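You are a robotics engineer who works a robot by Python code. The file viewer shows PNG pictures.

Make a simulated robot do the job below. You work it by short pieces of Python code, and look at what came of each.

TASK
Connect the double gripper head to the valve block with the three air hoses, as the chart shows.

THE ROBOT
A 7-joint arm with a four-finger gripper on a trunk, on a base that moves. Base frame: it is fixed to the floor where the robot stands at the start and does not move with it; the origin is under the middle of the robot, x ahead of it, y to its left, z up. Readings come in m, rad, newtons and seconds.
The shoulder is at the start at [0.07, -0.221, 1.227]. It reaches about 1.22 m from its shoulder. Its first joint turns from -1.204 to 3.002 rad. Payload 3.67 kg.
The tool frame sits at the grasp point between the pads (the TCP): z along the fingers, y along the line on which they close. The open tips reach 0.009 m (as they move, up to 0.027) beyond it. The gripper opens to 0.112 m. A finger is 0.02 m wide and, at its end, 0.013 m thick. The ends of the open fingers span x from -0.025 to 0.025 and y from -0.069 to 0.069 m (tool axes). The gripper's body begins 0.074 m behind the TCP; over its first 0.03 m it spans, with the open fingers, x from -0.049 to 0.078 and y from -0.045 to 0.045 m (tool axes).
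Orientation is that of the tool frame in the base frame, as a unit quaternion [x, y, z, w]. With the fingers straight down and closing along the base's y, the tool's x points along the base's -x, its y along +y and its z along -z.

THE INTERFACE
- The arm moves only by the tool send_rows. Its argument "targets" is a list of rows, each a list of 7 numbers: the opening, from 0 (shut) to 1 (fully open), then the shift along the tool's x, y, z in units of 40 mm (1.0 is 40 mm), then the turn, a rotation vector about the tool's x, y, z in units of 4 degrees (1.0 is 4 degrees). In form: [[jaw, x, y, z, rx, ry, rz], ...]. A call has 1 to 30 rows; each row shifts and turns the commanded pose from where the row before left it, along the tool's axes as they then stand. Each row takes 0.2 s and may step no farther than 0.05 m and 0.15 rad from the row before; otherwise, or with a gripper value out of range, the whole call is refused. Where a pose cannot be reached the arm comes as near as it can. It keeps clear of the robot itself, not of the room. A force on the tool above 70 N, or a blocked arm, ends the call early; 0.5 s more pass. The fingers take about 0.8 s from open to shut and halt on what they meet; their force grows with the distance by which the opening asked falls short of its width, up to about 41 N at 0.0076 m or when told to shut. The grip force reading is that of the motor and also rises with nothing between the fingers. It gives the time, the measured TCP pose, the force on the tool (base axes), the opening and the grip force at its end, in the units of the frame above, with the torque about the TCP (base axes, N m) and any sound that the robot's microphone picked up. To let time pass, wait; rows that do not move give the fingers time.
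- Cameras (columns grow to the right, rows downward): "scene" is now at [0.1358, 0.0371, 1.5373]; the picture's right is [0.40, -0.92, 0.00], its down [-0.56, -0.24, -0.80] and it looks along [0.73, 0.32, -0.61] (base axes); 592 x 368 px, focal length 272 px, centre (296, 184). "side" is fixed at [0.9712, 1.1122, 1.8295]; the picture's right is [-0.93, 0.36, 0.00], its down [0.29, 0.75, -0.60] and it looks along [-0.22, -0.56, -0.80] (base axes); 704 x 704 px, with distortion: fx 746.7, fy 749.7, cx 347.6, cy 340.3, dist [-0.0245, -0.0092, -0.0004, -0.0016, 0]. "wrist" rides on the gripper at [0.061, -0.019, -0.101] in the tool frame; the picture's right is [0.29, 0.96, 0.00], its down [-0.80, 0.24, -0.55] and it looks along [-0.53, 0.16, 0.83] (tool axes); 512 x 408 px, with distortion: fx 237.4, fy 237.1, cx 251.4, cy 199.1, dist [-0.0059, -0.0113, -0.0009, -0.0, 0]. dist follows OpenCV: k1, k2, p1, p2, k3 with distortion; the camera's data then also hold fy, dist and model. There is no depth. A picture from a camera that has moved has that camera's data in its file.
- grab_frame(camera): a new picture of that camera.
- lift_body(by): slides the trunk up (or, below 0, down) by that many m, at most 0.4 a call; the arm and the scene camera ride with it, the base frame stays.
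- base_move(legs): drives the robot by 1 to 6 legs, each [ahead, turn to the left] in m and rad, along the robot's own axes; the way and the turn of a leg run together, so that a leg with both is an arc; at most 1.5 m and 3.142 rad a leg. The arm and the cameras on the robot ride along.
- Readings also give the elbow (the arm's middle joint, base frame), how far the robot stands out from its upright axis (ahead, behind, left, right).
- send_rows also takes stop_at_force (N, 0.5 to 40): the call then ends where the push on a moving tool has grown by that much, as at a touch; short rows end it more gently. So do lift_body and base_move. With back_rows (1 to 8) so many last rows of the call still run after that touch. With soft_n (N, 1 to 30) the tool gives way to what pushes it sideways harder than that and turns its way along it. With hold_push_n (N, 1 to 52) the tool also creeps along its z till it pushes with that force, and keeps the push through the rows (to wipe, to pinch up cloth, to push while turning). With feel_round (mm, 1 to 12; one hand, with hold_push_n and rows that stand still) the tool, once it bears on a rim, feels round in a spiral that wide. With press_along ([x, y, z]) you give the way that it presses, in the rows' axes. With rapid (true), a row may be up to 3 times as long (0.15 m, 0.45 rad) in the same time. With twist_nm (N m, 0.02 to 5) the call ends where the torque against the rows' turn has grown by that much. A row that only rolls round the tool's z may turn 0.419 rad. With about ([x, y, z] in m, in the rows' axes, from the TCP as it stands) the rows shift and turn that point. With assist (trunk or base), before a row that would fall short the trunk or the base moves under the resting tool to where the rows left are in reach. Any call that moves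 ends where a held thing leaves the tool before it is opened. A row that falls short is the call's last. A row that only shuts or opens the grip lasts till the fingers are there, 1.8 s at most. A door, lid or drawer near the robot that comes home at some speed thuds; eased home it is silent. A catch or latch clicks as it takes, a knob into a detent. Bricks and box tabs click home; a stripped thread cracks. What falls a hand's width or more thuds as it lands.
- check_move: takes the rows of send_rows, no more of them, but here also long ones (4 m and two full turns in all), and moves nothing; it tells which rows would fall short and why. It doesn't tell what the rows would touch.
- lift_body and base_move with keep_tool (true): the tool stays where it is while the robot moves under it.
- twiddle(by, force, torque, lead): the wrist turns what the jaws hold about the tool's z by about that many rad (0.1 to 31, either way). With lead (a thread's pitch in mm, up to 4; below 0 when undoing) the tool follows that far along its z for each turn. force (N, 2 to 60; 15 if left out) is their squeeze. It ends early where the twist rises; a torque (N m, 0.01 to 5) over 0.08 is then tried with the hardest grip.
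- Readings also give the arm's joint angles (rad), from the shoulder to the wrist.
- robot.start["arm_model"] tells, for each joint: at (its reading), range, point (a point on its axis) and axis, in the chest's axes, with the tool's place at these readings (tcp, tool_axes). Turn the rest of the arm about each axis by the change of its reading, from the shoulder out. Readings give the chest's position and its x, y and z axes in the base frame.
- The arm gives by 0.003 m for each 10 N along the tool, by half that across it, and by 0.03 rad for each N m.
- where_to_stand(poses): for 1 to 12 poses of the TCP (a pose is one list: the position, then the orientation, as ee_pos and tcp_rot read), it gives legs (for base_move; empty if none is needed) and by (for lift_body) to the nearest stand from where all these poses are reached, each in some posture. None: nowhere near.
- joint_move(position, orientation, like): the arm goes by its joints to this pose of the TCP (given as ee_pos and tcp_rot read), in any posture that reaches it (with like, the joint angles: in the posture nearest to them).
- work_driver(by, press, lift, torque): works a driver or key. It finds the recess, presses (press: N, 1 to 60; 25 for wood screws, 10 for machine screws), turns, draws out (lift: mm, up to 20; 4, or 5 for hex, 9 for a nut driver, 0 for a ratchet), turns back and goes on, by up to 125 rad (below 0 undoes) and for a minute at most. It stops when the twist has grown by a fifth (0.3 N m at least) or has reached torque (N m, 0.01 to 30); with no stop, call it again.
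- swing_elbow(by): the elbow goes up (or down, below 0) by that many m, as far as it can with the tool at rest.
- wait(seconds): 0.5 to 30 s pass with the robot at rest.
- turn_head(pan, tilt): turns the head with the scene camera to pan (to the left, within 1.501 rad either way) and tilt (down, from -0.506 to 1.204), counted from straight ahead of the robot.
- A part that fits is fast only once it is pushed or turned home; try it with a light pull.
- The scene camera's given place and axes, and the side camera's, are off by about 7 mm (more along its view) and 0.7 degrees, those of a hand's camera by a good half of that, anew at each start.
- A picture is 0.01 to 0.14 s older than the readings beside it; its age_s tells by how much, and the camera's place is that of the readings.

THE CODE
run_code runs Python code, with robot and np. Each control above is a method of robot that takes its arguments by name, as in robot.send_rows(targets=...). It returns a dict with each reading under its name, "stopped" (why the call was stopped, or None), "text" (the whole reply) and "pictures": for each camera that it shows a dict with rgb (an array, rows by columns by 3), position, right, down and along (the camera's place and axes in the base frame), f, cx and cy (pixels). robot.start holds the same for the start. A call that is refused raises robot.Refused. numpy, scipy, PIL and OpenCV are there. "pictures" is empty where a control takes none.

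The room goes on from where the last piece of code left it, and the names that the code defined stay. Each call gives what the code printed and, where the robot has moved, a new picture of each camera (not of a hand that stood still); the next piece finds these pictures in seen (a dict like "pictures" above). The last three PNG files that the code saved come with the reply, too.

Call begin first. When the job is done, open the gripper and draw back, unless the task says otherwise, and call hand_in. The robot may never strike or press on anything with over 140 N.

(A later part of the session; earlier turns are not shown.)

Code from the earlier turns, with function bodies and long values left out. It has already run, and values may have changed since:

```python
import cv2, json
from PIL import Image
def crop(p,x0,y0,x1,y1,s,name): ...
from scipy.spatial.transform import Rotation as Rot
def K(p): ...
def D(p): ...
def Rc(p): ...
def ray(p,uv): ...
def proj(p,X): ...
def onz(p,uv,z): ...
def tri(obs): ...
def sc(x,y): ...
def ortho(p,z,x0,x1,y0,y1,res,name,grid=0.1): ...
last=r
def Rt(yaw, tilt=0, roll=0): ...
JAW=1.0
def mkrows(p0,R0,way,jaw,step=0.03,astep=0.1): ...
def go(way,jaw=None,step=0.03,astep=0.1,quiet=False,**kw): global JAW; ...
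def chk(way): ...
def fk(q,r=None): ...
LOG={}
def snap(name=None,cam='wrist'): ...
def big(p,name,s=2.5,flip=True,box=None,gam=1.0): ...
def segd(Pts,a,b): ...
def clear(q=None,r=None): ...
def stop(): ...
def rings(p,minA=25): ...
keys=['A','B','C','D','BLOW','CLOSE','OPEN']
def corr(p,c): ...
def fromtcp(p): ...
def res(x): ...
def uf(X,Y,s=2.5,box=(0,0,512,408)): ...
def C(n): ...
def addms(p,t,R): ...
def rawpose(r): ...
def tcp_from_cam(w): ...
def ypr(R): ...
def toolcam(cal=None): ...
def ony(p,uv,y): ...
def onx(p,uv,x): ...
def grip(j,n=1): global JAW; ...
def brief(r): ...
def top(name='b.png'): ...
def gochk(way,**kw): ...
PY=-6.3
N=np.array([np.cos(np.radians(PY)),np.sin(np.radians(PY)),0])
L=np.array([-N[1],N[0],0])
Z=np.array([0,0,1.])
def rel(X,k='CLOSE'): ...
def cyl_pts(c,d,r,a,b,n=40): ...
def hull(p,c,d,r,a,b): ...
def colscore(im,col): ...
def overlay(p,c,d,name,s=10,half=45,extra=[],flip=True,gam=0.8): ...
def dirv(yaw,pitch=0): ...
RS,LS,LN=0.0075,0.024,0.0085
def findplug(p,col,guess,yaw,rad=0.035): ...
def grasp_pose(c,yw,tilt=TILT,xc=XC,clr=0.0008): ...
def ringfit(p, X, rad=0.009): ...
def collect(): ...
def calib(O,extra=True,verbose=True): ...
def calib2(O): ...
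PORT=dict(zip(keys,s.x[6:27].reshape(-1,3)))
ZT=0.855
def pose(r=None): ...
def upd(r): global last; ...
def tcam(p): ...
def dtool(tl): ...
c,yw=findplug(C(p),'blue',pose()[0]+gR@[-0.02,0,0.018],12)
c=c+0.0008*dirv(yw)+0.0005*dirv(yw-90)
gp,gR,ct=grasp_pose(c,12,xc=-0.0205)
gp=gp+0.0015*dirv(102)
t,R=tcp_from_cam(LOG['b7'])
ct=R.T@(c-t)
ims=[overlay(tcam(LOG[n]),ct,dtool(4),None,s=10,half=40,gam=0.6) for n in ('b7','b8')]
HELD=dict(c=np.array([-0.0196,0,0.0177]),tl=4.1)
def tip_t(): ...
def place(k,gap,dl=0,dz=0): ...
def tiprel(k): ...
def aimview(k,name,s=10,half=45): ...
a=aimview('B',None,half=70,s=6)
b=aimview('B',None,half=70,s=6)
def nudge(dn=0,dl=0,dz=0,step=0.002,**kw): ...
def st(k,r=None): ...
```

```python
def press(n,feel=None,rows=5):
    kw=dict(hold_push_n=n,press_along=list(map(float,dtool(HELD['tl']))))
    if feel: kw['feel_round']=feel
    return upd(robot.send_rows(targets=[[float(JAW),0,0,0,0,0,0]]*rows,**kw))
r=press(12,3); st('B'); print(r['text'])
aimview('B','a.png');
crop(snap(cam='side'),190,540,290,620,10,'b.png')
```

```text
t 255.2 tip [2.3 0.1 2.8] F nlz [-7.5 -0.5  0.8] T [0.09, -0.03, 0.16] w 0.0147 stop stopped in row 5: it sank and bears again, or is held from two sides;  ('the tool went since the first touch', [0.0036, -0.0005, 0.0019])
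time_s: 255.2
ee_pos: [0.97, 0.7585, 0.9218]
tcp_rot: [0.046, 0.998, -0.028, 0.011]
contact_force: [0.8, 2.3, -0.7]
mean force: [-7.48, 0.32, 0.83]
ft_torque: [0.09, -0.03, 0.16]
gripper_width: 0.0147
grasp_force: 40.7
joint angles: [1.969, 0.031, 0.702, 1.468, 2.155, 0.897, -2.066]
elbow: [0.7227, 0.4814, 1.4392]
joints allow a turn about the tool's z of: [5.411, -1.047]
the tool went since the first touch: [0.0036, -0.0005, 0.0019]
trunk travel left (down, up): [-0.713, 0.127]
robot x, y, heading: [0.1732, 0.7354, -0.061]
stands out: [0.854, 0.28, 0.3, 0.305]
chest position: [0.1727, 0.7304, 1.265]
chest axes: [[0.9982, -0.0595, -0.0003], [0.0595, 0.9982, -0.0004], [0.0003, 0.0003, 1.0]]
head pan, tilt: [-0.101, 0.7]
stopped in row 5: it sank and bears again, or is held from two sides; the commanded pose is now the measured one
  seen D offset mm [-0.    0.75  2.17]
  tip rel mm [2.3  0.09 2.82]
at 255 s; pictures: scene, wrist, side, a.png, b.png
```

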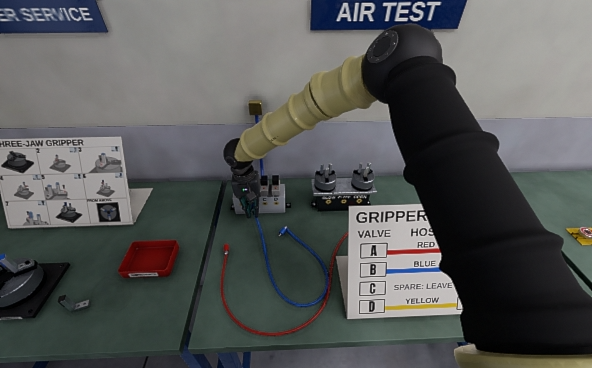

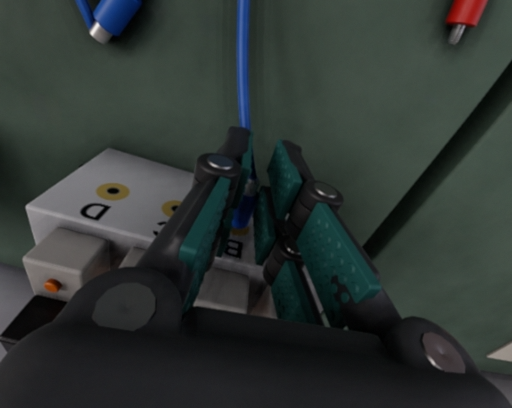

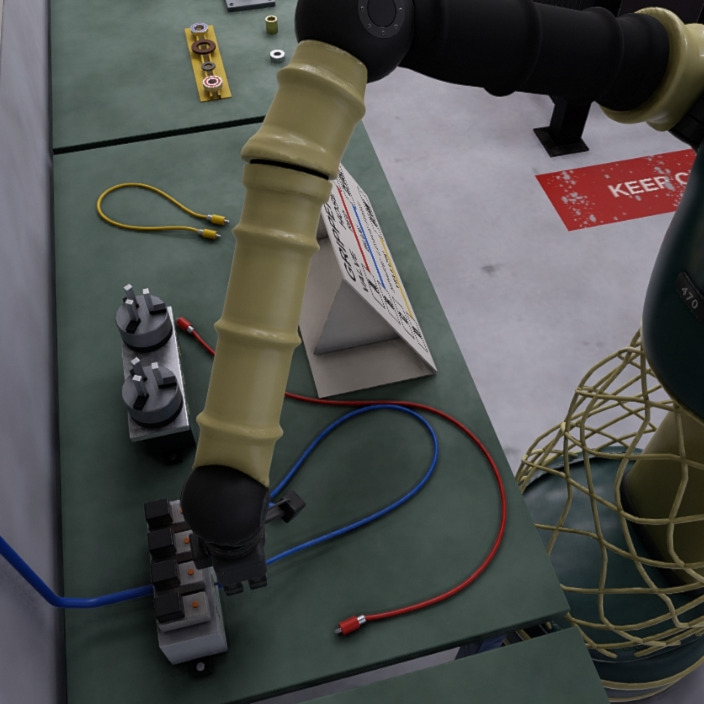

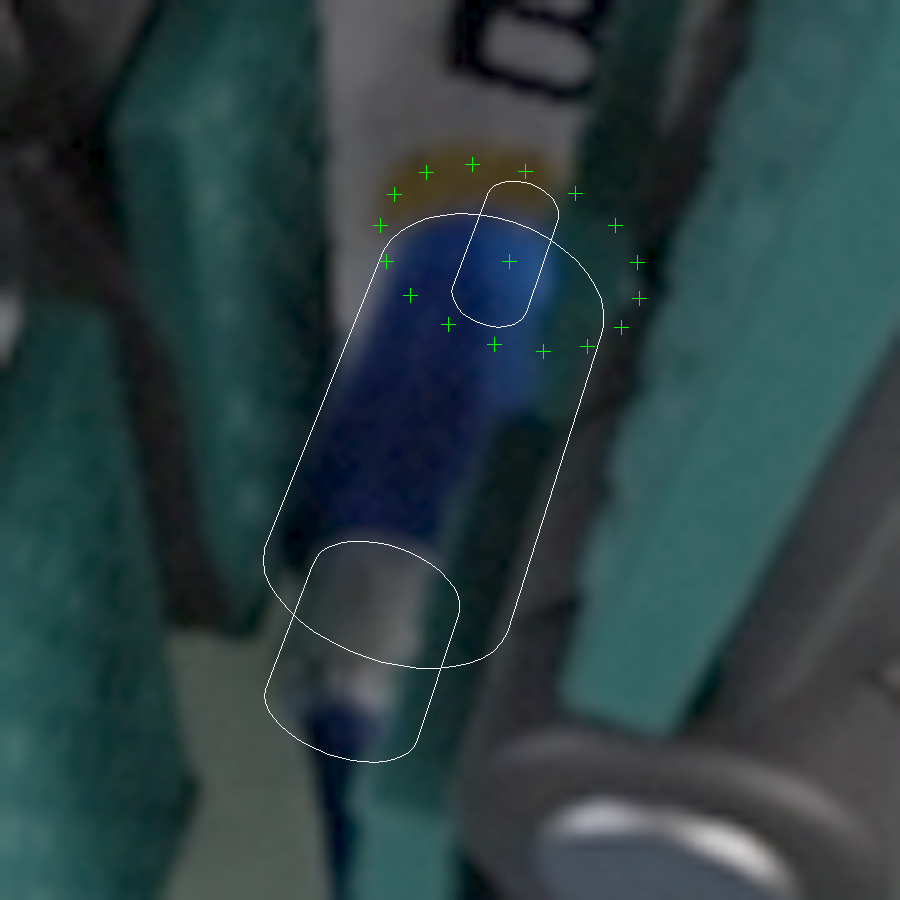

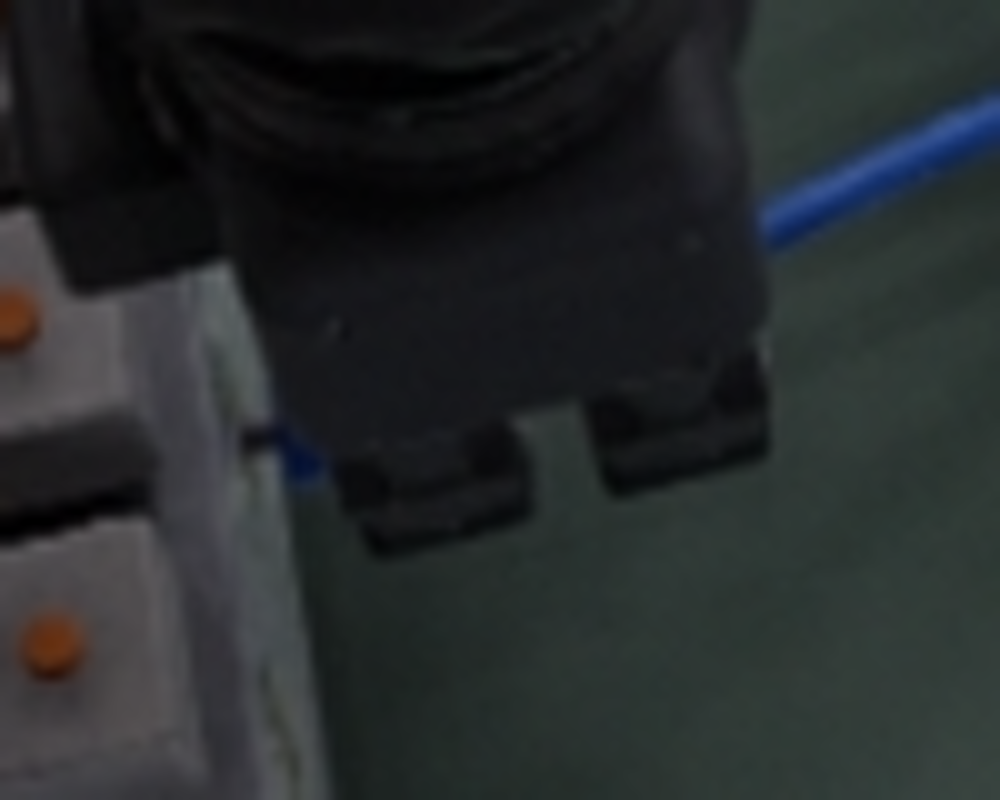

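```python
brief(last)
def square(k):
    t,R=pose(); R1=Rt(PY,HELD['tl']); rv=Rot.from_matrix(R.T@R1).as_rotvec(); n=int(max(1,np.ceil(np.linalg.norm(rv)/0.012)))
    rows=[[float(JAW),0,0,0]+list(map(float,np.degrees(rv/n)/4))]*n
    return upd(robot.send_rows(targets=rows,about=list(map(float,tip_t()))))
square('B'); brief(last); st('B')
upd(robot.wait(seconds=0.5)); st('B')
nudge(0.003,step=0.001,stop_at_force=15); st('B')
upd(robot.wait(seconds=0.5)); st('B'); brief(last)
```

```text
t 255.2 p [0.9703 0.7587 0.9237] ytr [-5.3   1.35 -3.28] F [0.8, 2.3, -0.7] T [0.09, -0.03, 0.16] w 0.0147 g 40.7 stop stopped in row 5: it sank and bears again, or is held from two sides; the commanded pose is now the measured one ('mean force', [-7.48, 0.32, 0.83]) ('the tool went since the first touch', [0.0036, -0.0005, 0.0019])
t 257.0 p [0.9696 0.7579 0.921 ] ytr [-6.42  4.08  0.05] F [-0.3, 3.9, -0.9] T [0.07, 0.08, 0.14] w 0.0147 g 40.6 stop None
t 257.0 tip [ 2.5 -0.6  2. ] F nlz [-0.7  3.8 -0.9] T [0.07, 0.08, 0.14] w 0.0147 stop 
t 257.5 tip [ 2.5 -0.6  2. ] F nlz [-1.1  2.9 -0.9] T [0.06, 0.08, 0.14] w 0.0147 stop 
t 258.3 tip [ 1.4 -0.4  1.1] F nlz [-8.6  1.5  0.3] T [0.02, 0.19, 0.09] w 0.0147 stop 
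t 258.8 tip [ 1.5 -0.4  1.1] F nlz [-8.8  2.   0.7] T [0.04, 0.18, 0.08] w 0.0147 stop 
t 258.8 p [0.9687 0.7582 0.9203] ytr [-6.52  3.8   0.09] F [-8.7, 2.9, -0.2] T [0.04, 0.18, 0.08] w 0.0147 g 40.8 stop None ('mean force', [-8.57, 2.96, 0.72])
at 259 s; pictures: scene, wrist, side
```

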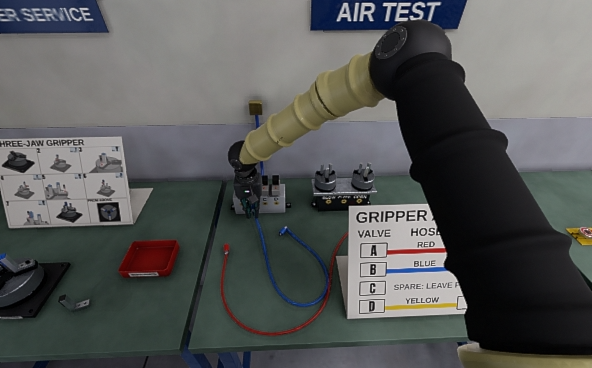

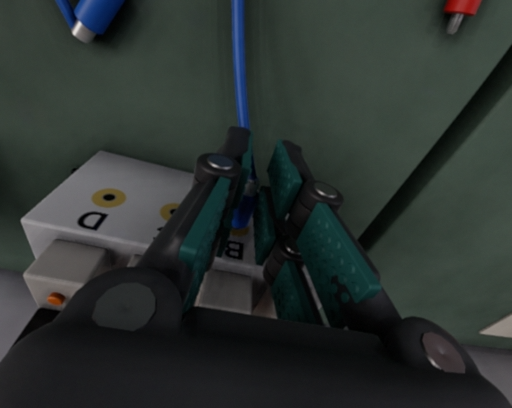

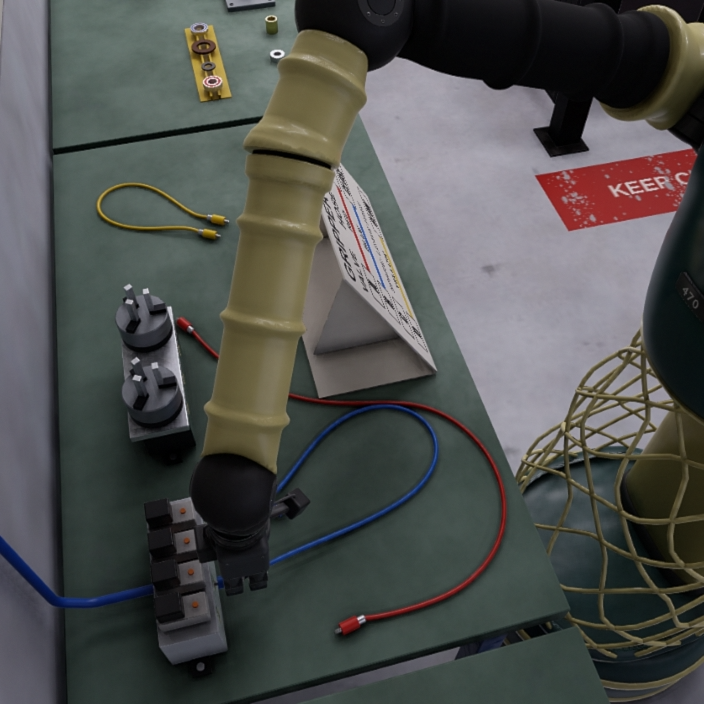

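```python
def FN(r=None):
    r=r or last; F=np.array(r.get('mean force',r['contact_force'])); return np.array([F@N,F@L,F[2]])
def nudge(dn=0,dl=0,dz=0,step=0.002,hold=0,**kw):
    t,R=pose(); d=dn*N+dl*L+dz*Z; n=int(max(1,np.ceil(np.linalg.norm(d)/step)))
    rows=[[float(JAW)]+list(map(float,R.T@d/n/0.04))+[0,0,0]]*n+[[float(JAW),0,0,0,0,0,0]]*hold
    return upd(robot.send_rows(targets=rows,**kw))
for i in range(5):
    F=FN()
    if F[0]<-27: break
    r=nudge(0.001,np.clip(F[1]*0.0001,-.0004,.0004),np.clip(F[2]*0.00015,-.0004,.0004),hold=3); st('B')
    if any('sound' in k or 'hear' in k for k in r): break
print(r['text'])
aimview('B','a.png');
crop(snap(cam='side'),190,540,290,620,10,'b.png')
```

```text
t 259.7 tip [ 1.5 -0.4  1.1] F nlz [-9.5  2.3  0.3] T [0.05, 0.19, 0.11] w 0.0147 stop 
t 260.6 tip [ 2.2 -1.5  3. ] F nlz [-11.9   2.2   0.9] T [0.06, 0.19, 0.09] w 0.0147 stop 
t 261.5 tip [3.2 0.4 3. ] F nlz [-14.2  -0.1   1.1] T [0.04, 0.25, 0.0] w 0.0147 stop 
t 262.4 tip [ 3.1 -0.   0.9] F nlz [-15.8   0.4  -0.2] T [0.05, 0.31, -0.02] w 0.0147 stop 
t 263.3 tip [5.5 1.3 1.2] F nlz [-11.7   0.4   1.2] T [0.03, 0.23, 0.01] w 0.0147 stop  ('heard', 'snap')
time_s: 263.3
ee_pos: [0.9734, 0.759, 0.9209]
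tcp_rot: [0.057, 0.998, -0.001, 0.032]
contact_force: [-11.1, 1.5, 1.5]
mean force: [-11.63, 1.71, 1.2]
ft_torque: [0.03, 0.23, 0.01]
gripper_width: 0.0147
grasp_force: 40.9
joint angles: [1.974, 0.052, 0.696, 1.497, 2.122, 0.819, -2.021]
elbow: [0.719, 0.471, 1.4424]
joints allow a turn about the tool's z of: [5.411, -1.047]
trunk travel left (down, up): [-0.713, 0.127]
robot x, y, heading: [0.1731, 0.7354, -0.061]
stands out: [0.847, 0.28, 0.3, 0.31]
chest position: [0.1709, 0.729, 1.2654]
chest axes: [[0.9983, -0.059, 0.0006], [0.059, 0.9983, 0.0001], [-0.0006, -0.0001, 1.0]]
head pan, tilt: [-0.101, 0.7]
heard: snap
  seen D offset mm [0.   1.68 0.06]
  tip rel mm [5.47 1.3  1.23]
at 263 s; pictures: scene, wrist, side, a.png, b.png
```

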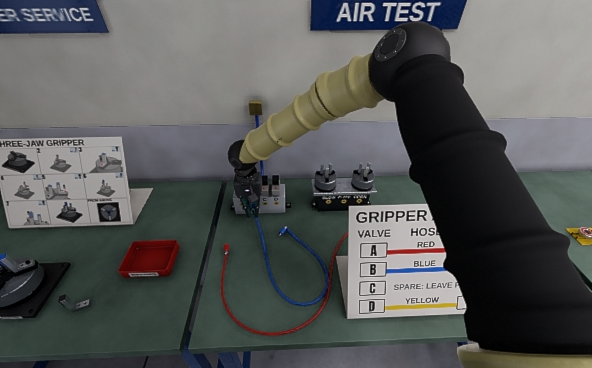

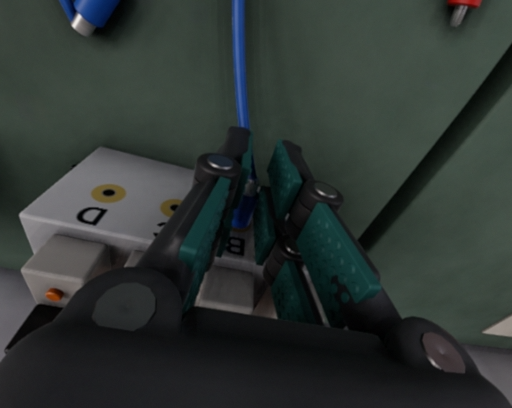

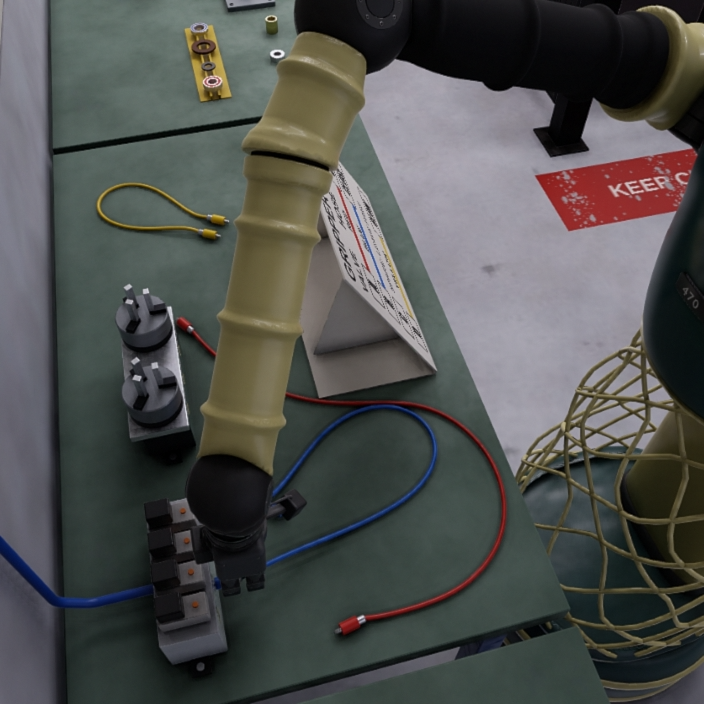

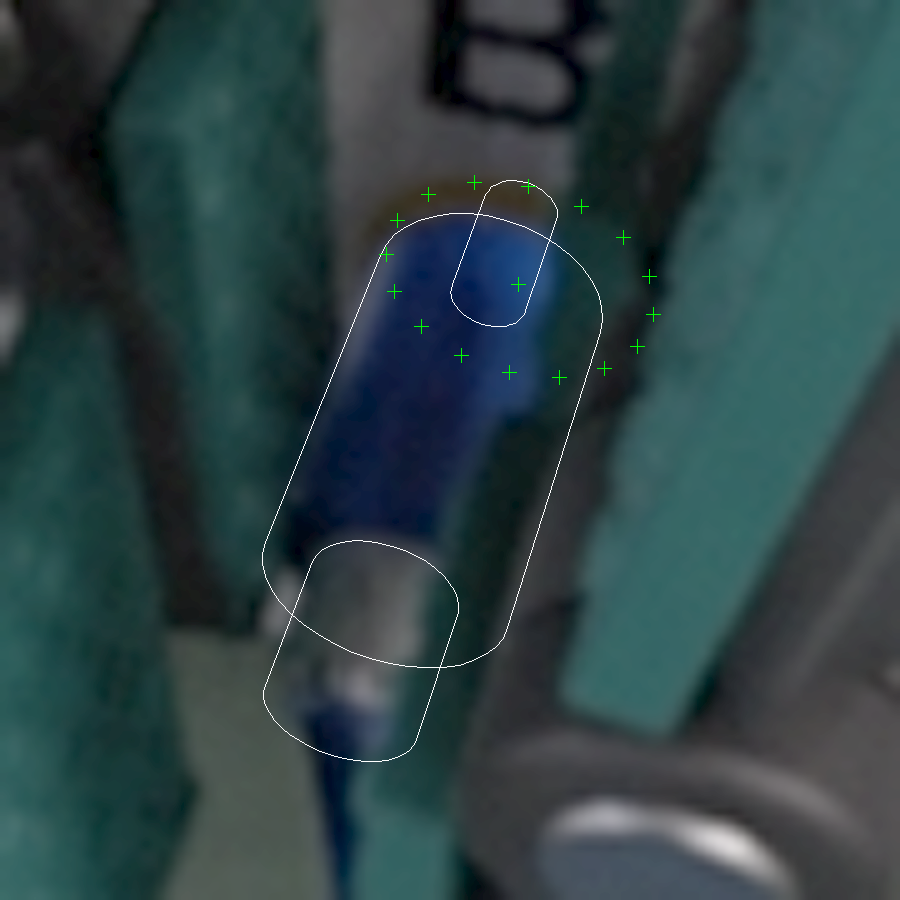

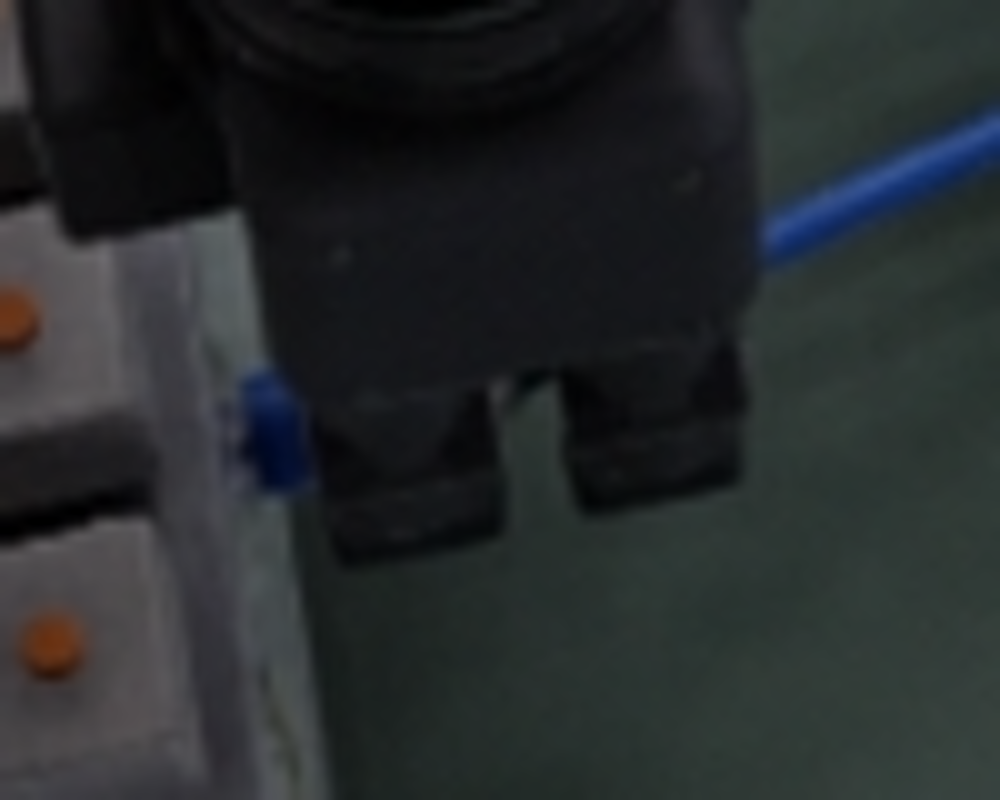

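```python
for i in range(3):
    if FN()[0]<-19: break
    nudge(0.001,hold=3); st('B')
for i in range(12):
    F=FN()
    if F[0]>4: break
    nudge(-0.002 if F[0]<-6 else -0.001,hold=3); st('B')
```

```text
t 264.2 tip [5.9 0.  2.2] F nlz [-11.8   0.5  -0.6] T [0.04, 0.29, 0.02] w 0.0147 stop 
t 265.1 tip [ 6.  -0.1  2.7] F nlz [-12.9  -0.4  -0.4] T [0.02, 0.34, -0.01] w 0.0147 stop 
t 266.0 tip [6.8 0.4 2.8] F nlz [-16.2   0.2  -0.6] T [0.07, 0.39, 0.03] w 0.0147 stop 
t 266.9 tip [6.8 0.  1.5] F nlz [-11.2   0.5   1. ] T [0.07, 0.26, 0.01] w 0.0147 stop 
t 267.8 tip [6.8 0.  1.5] F nlz [-8.   0.6 -0.7] T [0.02, 0.31, 0.08] w 0.0147 stop 
t 268.7 tip [ 6.9 -0.8  0.9] F nlz [-3.5  0.8 -1.4] T [0.02, 0.2, 0.07] w 0.0147 stop 
t 269.6 tip [ 6.9 -0.8  0.9] F nlz [-1.1  0.8 -2.1] T [0.01, 0.19, 0.02] w 0.0147 stop 
t 270.5 tip [5.2 0.6 0.6] F nlz [ 3.4  1.  -2.9] T [0.04, 0.06, 0.04] w 0.0147 stop 
t 271.4 tip [5.2 0.6 0.6] F nlz [ 4.1  1.  -3. ] T [0.03, 0.1, 0.06] w 0.0147 stop
at 271 s; pictures: scene, wrist, side
```

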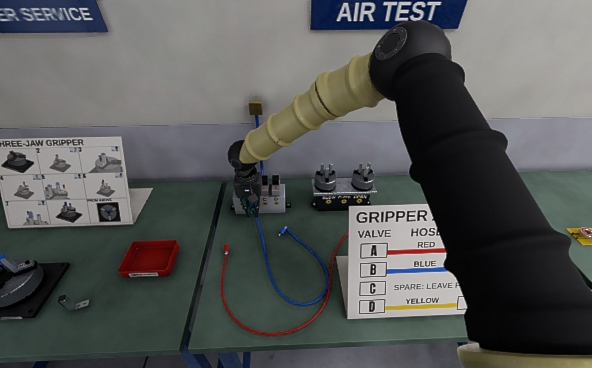

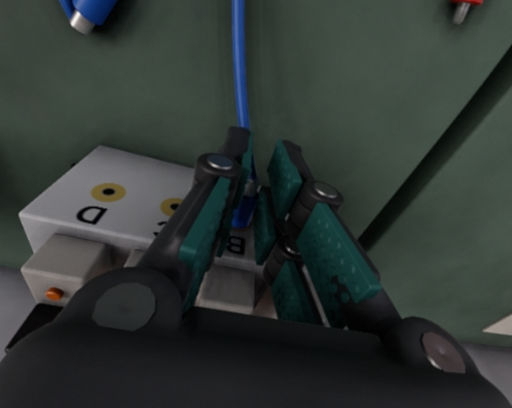

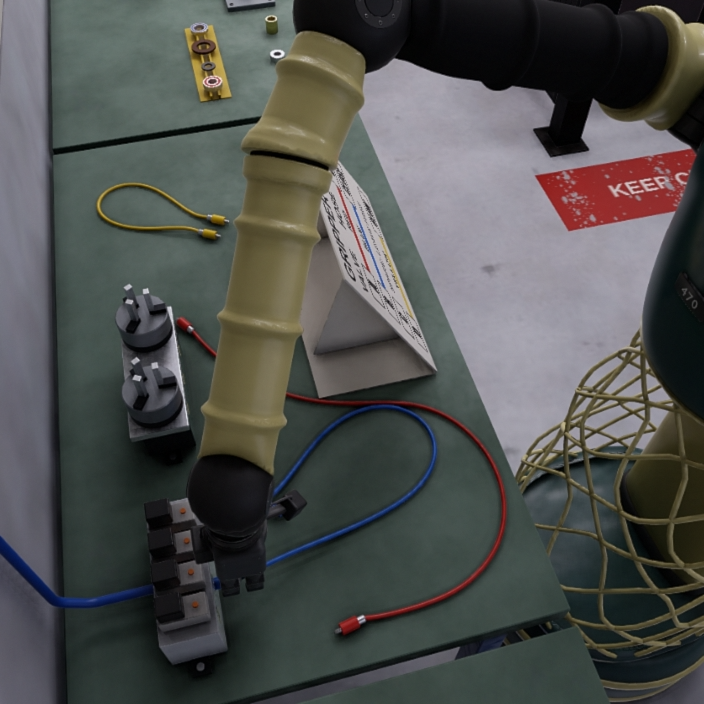

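```python
nudge(0.0015,0,-0.0005,hold=1); st('B')
grip(0.23)
nudge(-0.004,0,0.03,step=0.006); 
r=go((pose()[0]-0.03*N+[0,0,0.02],Rt(PY,4)),jaw=0.6)
p=snap('b9'); big(p,'a.png',2.5,gam=0.8)
top();
```

```text
t 271.9 tip [5.2 0.7 0.7] F nlz [1.6 0.1 1.3] T [0.01, 0.0, 0.01] w 0.0147 stop 
t 272.5 p [0.9729 0.7586 0.9201] ytr [-6.59  4.27 -0.05] F [0.4, 0.6, 0.2] T [0.0, -0.01, -0.03] w 0.0256 g 0.1 stop None ('mean force', [0.88, -0.21, -0.15])
t 275.0 p [0.9384 0.761  0.9701] ytr [-6.07  4.25  0.02] F [-0.5, -0.1, 0.4] T [0.02, -0.02, 0.02] w 0.0672 g 0.1 stop None
at 275 s; pictures: scene, wrist, side, a.png, b.png
```

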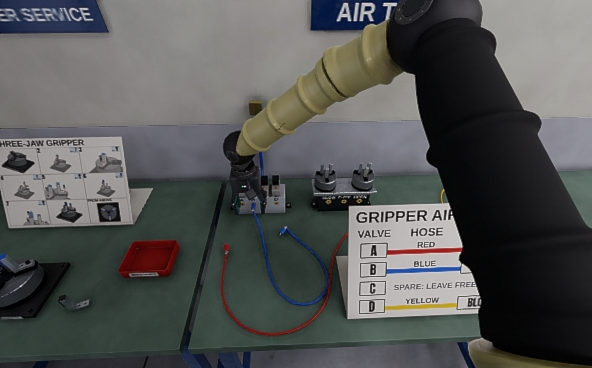

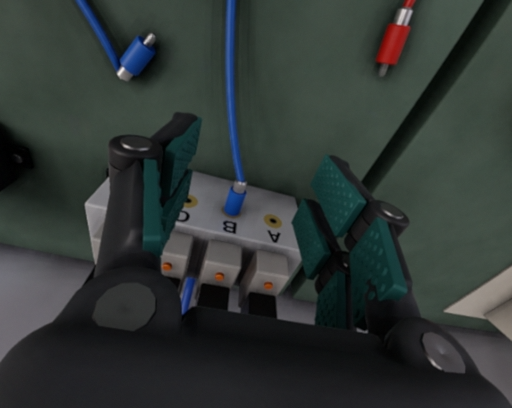

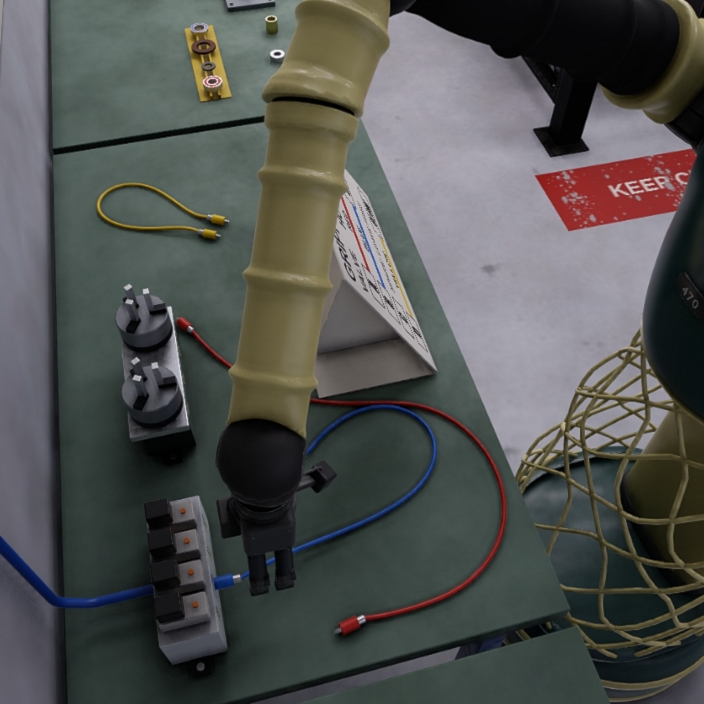

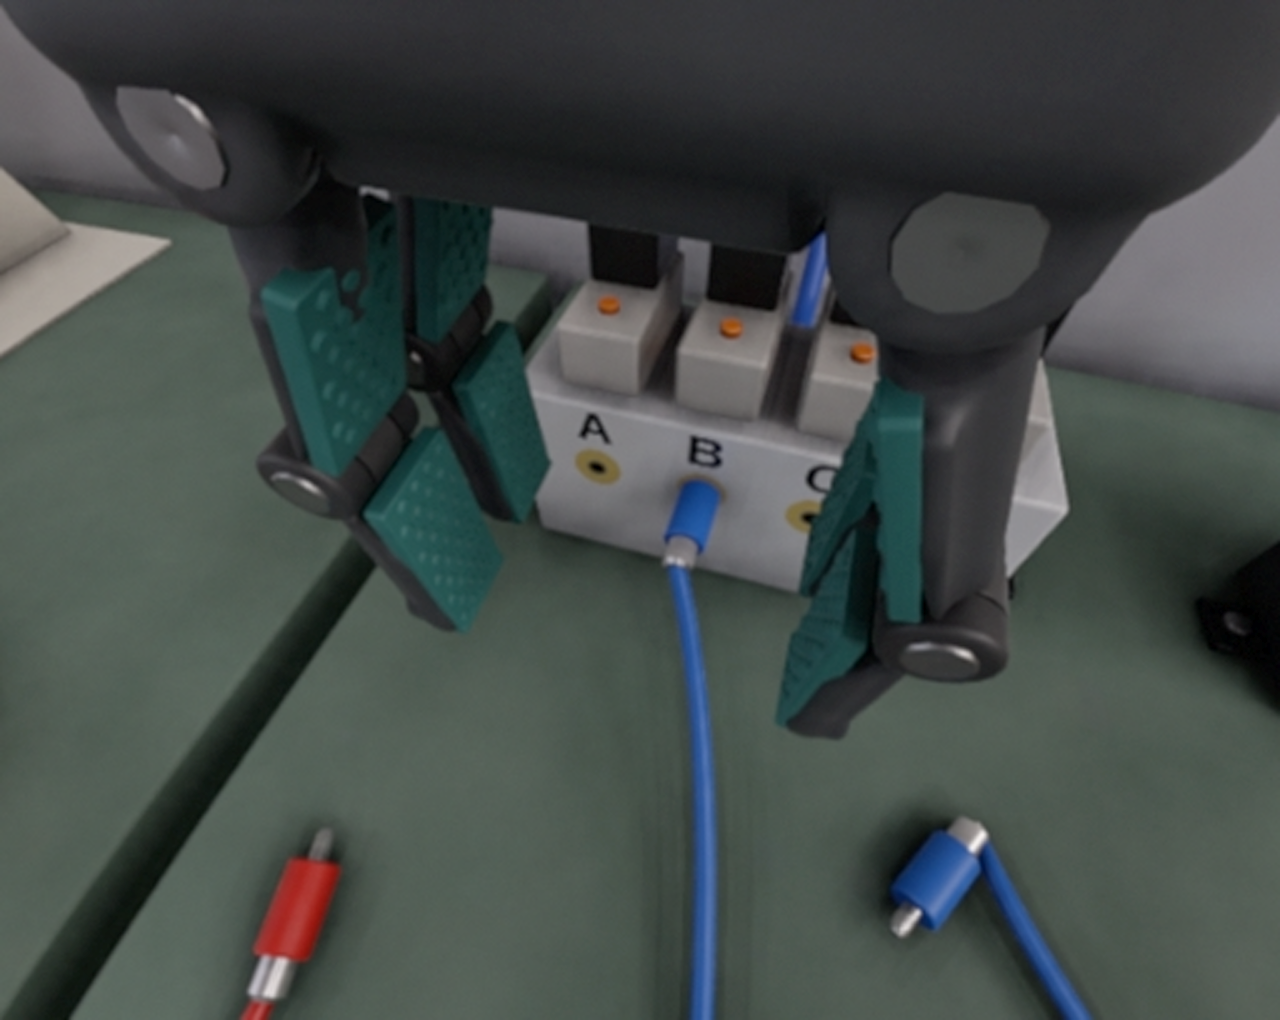

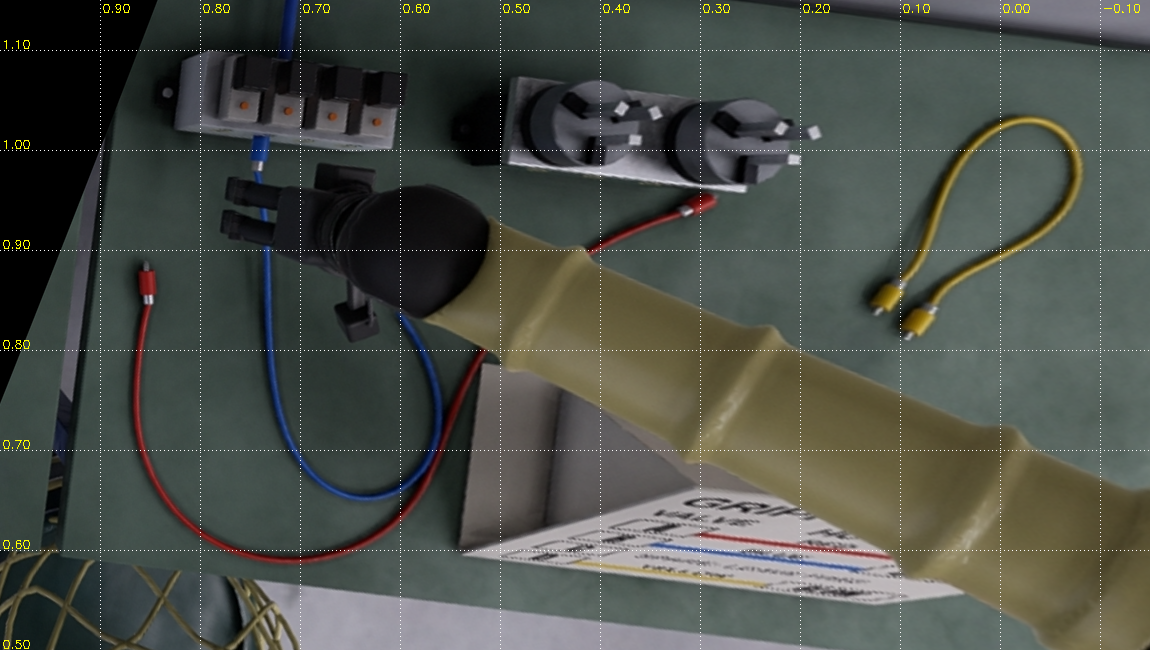

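```python
def hosepts(p,col,x0,x1,y0,y1,z=None,res=0.0005):
    z=ZT+0.003 if z is None else z
    xs=np.arange(x0,x1,res); ys=np.arange(y0,y1,res); XX,YY=np.meshgrid(xs,ys,indexing='ij')
    uv=proj(p,np.stack([XX,YY,np.full_like(XX,z)],-1).reshape(-1,3)).reshape(XX.shape+(2,)).astype(np.float32)
    im=cv2.remap(np.ascontiguousarray(p['rgb']).astype(np.uint8),uv[...,0],uv[...,1],cv2.INTER_CUBIC)
    m=colscore(im,col)>30
    return np.c_[XX[m],YY[m]]
def hoseat(p,col,xy,yaw,rad=0.022,z=None):
    Q=hosepts(p,col,xy[0]-rad,xy[0]+rad,xy[1]-rad,xy[1]+rad,z); Q=Q[np.linalg.norm(Q-xy,axis=1)<rad]
    m=Q.mean(0); w,v=np.linalg.eigh(np.cov(Q.T)); d=v[:,1]; d=d*np.sign(d@dirv(yaw)[:2])
    m=m+d*((np.array(xy)-m)@d); print('hose',m,np.degrees(np.arctan2(d[1],d[0])),np.sqrt(w)); return m,np.degrees(np.arctan2(d[1],d[0]))
r=gochk((np.array([0.865,0.63,0.93]),Rt(25,0)),jaw=0.45); print(clear(),r['joint angles'])
p=snap('b10'); ortho(C(p),ZT+0.003,0.78,0.98,0.55,0.78,0.00025,'a.png',0.02);
m,hy=hoseat(C(p),'blue',(0.865,0.625),25)
```

```text
t 276.6 p [0.8651 0.6304 0.9321] ytr [25.14 -0.15 -0.17] F [-0.1, -0.3, 0.8] T [0.01, -0.02, -0.02] w 0.05 g 0.1 stop None
{'upper': np.float64(0.281), 'fore': np.float64(0.08), 'hand': np.float64(0.099), 'cam': np.float64(0.083)} [2.075, 0.321, 0.661, 1.861, 1.958, 0.794, -2.489]
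hose [0.8676 0.6216] 37.10955814131855 [0.0018 0.0124]
at 277 s; pictures: scene, wrist, side, a.png
```

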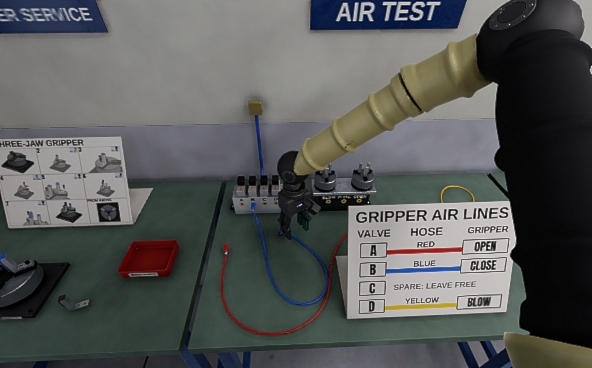

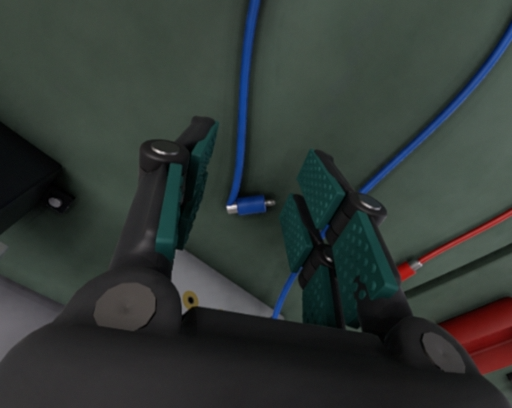

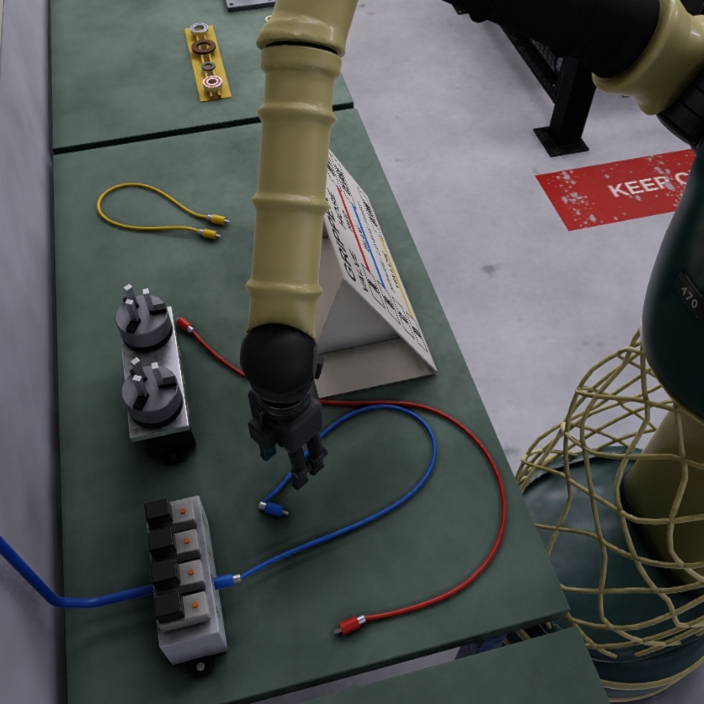

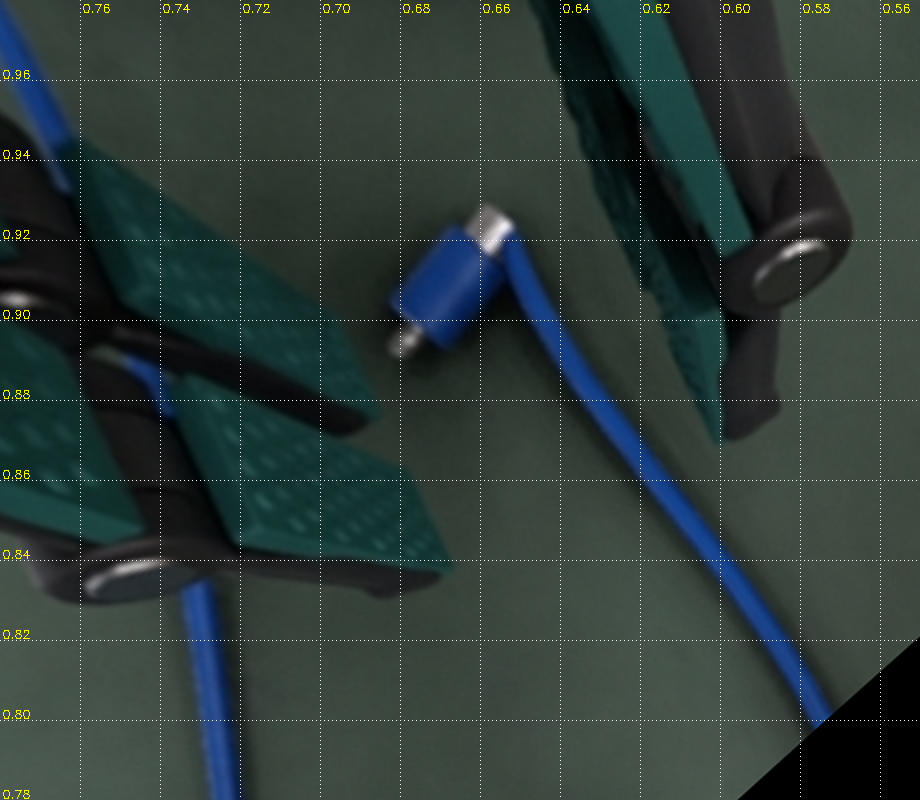

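```python
def pinch(m,hy,jaw=0.15):
    R=Rt(hy,0)
    go((np.r_[m,0.895],R),jaw=jaw,step=0.015)
    go((np.r_[m,0.8778],R),step=0.003,stop_at_force=4)
    grip(0.02)
m,hy=hoseat(C('b10'),'blue',(0.873,0.625),25)
pinch(m,hy)
r=go([(np.r_[m,0.915],Rt(hy,0)),((0.90,0.563,0.915),Rt(-12,0))],step=0.008,astep=0.06)
r=go([((0.865,0.57,0.91),Rt(-12,0)),((0.835,0.576,0.881),Rt(-12,0))],step=0.005); print(clear())
```

```text
hose [0.8727 0.6253] 36.59638481039966 [0.0018 0.0127]
t 277.6 p [0.8723 0.6257 0.8941] ytr [36.31 -0.3   0.3 ] F [-0.5, -0.4, 0.1] T [-0.01, 0.06, -0.02] w 0.0171 g 0.0 stop None
t 279.1 p [0.8748 0.6239 0.8771] ytr [36.83  0.14 -0.11] F [0.4, -0.5, 0.1] T [0.04, -0.01, 0.02] w 0.0171 g 0.0 stop None
t 280.0 p [0.8731 0.6257 0.8771] ytr [36.84  0.17 -0.03] F [-0.7, 0.3, 0.0] T [0.03, -0.01, 0.03] w 0.0049 g 39.6 stop None ('mean force', [-0.1, -0.02, -0.11])
t 284.8 p [0.8993 0.5628 0.9161] ytr [-12.    -0.09   0.23] F [-0.2, -0.5, -0.1] T [0.0, -0.03, 0.0] w 0.005 g 16.5 stop None
t 288.5 p [0.8351 0.575  0.8797] ytr [-12.05  -0.09  -0.35] F [0.1, -0.7, 0.1] T [0.01, -0.02, 0.02] w 0.005 g 17.1 stop None
{'upper': np.float64(0.288), 'fore': np.float64(0.02), 'hand': np.float64(0.043), 'cam': np.float64(0.059)}
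at 289 s; pictures: scene, wrist, side
```

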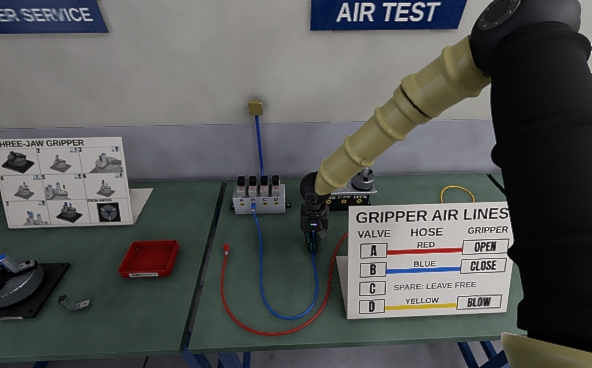

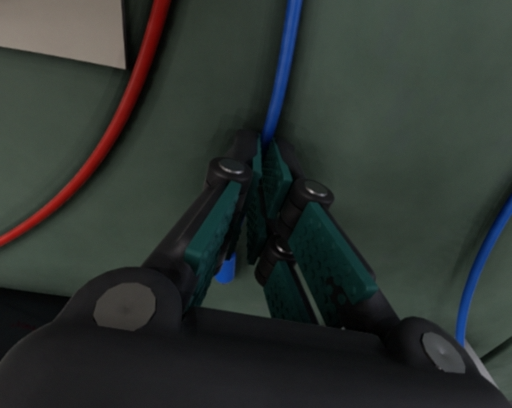

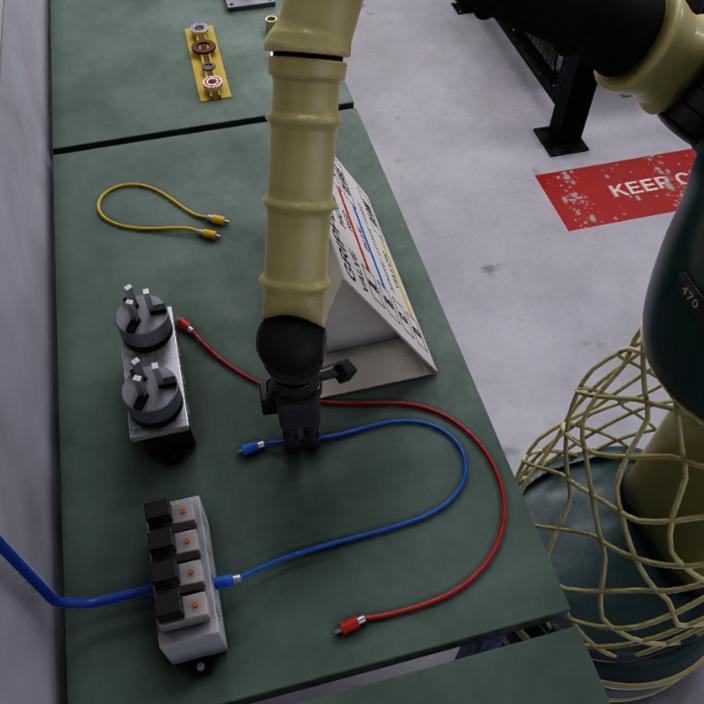

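```python
grip(0.15)
r=go(((0.845,0.575,0.91),Rt(-12,0)),step=0.01)
r=go(((0.885,0.57,0.915),Rt(-12,4)),jaw=0.35,step=0.015)
r=upd(robot.lift_body(by=0.11,keep_tool=True)); brief(r); print(clear(),r['elbow'],r['joint angles'])
r=upd(robot.swing_elbow(by=0.15)); brief(r); print(clear(),r['elbow'],r['joint angles'])
p=snap('b11'); c,yw=findplug(C(p),'blue',(0.925,0.565),0); overlay(C(p),c,dirv(yw),'a.png')
```

```text
t 289.2 p [0.8353 0.5748 0.8796] ytr [-12.05  -0.11  -0.34] F [0.6, -0.5, 0.6] T [0.0, 0.0, -0.02] w 0.017 g 0.1 stop None ('mean force', [0.07, 0.04, -0.2])
t 290.8 p [0.844  0.5768 0.9101] ytr [-11.94   0.41   0.26] F [-0.3, 0.0, 0.1] T [0.01, -0.01, 0.01] w 0.017 g 0.1 stop None
t 291.9 p [0.8854 0.569  0.9157] ytr [-12.     3.64   0.01] F [-0.3, -0.3, -1.2] T [0.01, 0.0, -0.02] w 0.0392 g 0.0 stop None
t 294.1 p [0.8861 0.5694 0.9154] ytr [-12.1    3.75   0.11] F [0.9, 0.6, -0.2] T [0.01, -0.02, -0.04] w 0.0392 g 0.0 stop None
{'upper': np.float64(0.341), 'fore': np.float64(0.068), 'hand': np.float64(0.072), 'cam': np.float64(0.08)} [0.7078, 0.3769, 1.5473] [1.974, 0.22, 0.419, 1.778, 1.878, 0.501, -1.826]
t 295.3 p [0.886  0.57   0.9158] ytr [-12.08   3.79   0.14] F [0.3, 0.6, 0.8] T [0.04, -0.02, 0.03] w 0.0392 g 0.1 stop None ('out of reach, approached as far as the arm can', 'row 1')
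{'upper': np.float64(0.369), 'fore': np.float64(0.073), 'hand': np.float64(0.072), 'cam': np.float64(0.079)} [0.7059, 0.4809, 1.5818] [2.047, 0.005, 0.211, 1.78, 2.368, 0.291, -2.157]
plug [908.6058 554.8914  -0.2237   7.6499] rms 0.20430874871824117
at 295 s; pictures: scene, wrist, side, a.png
```

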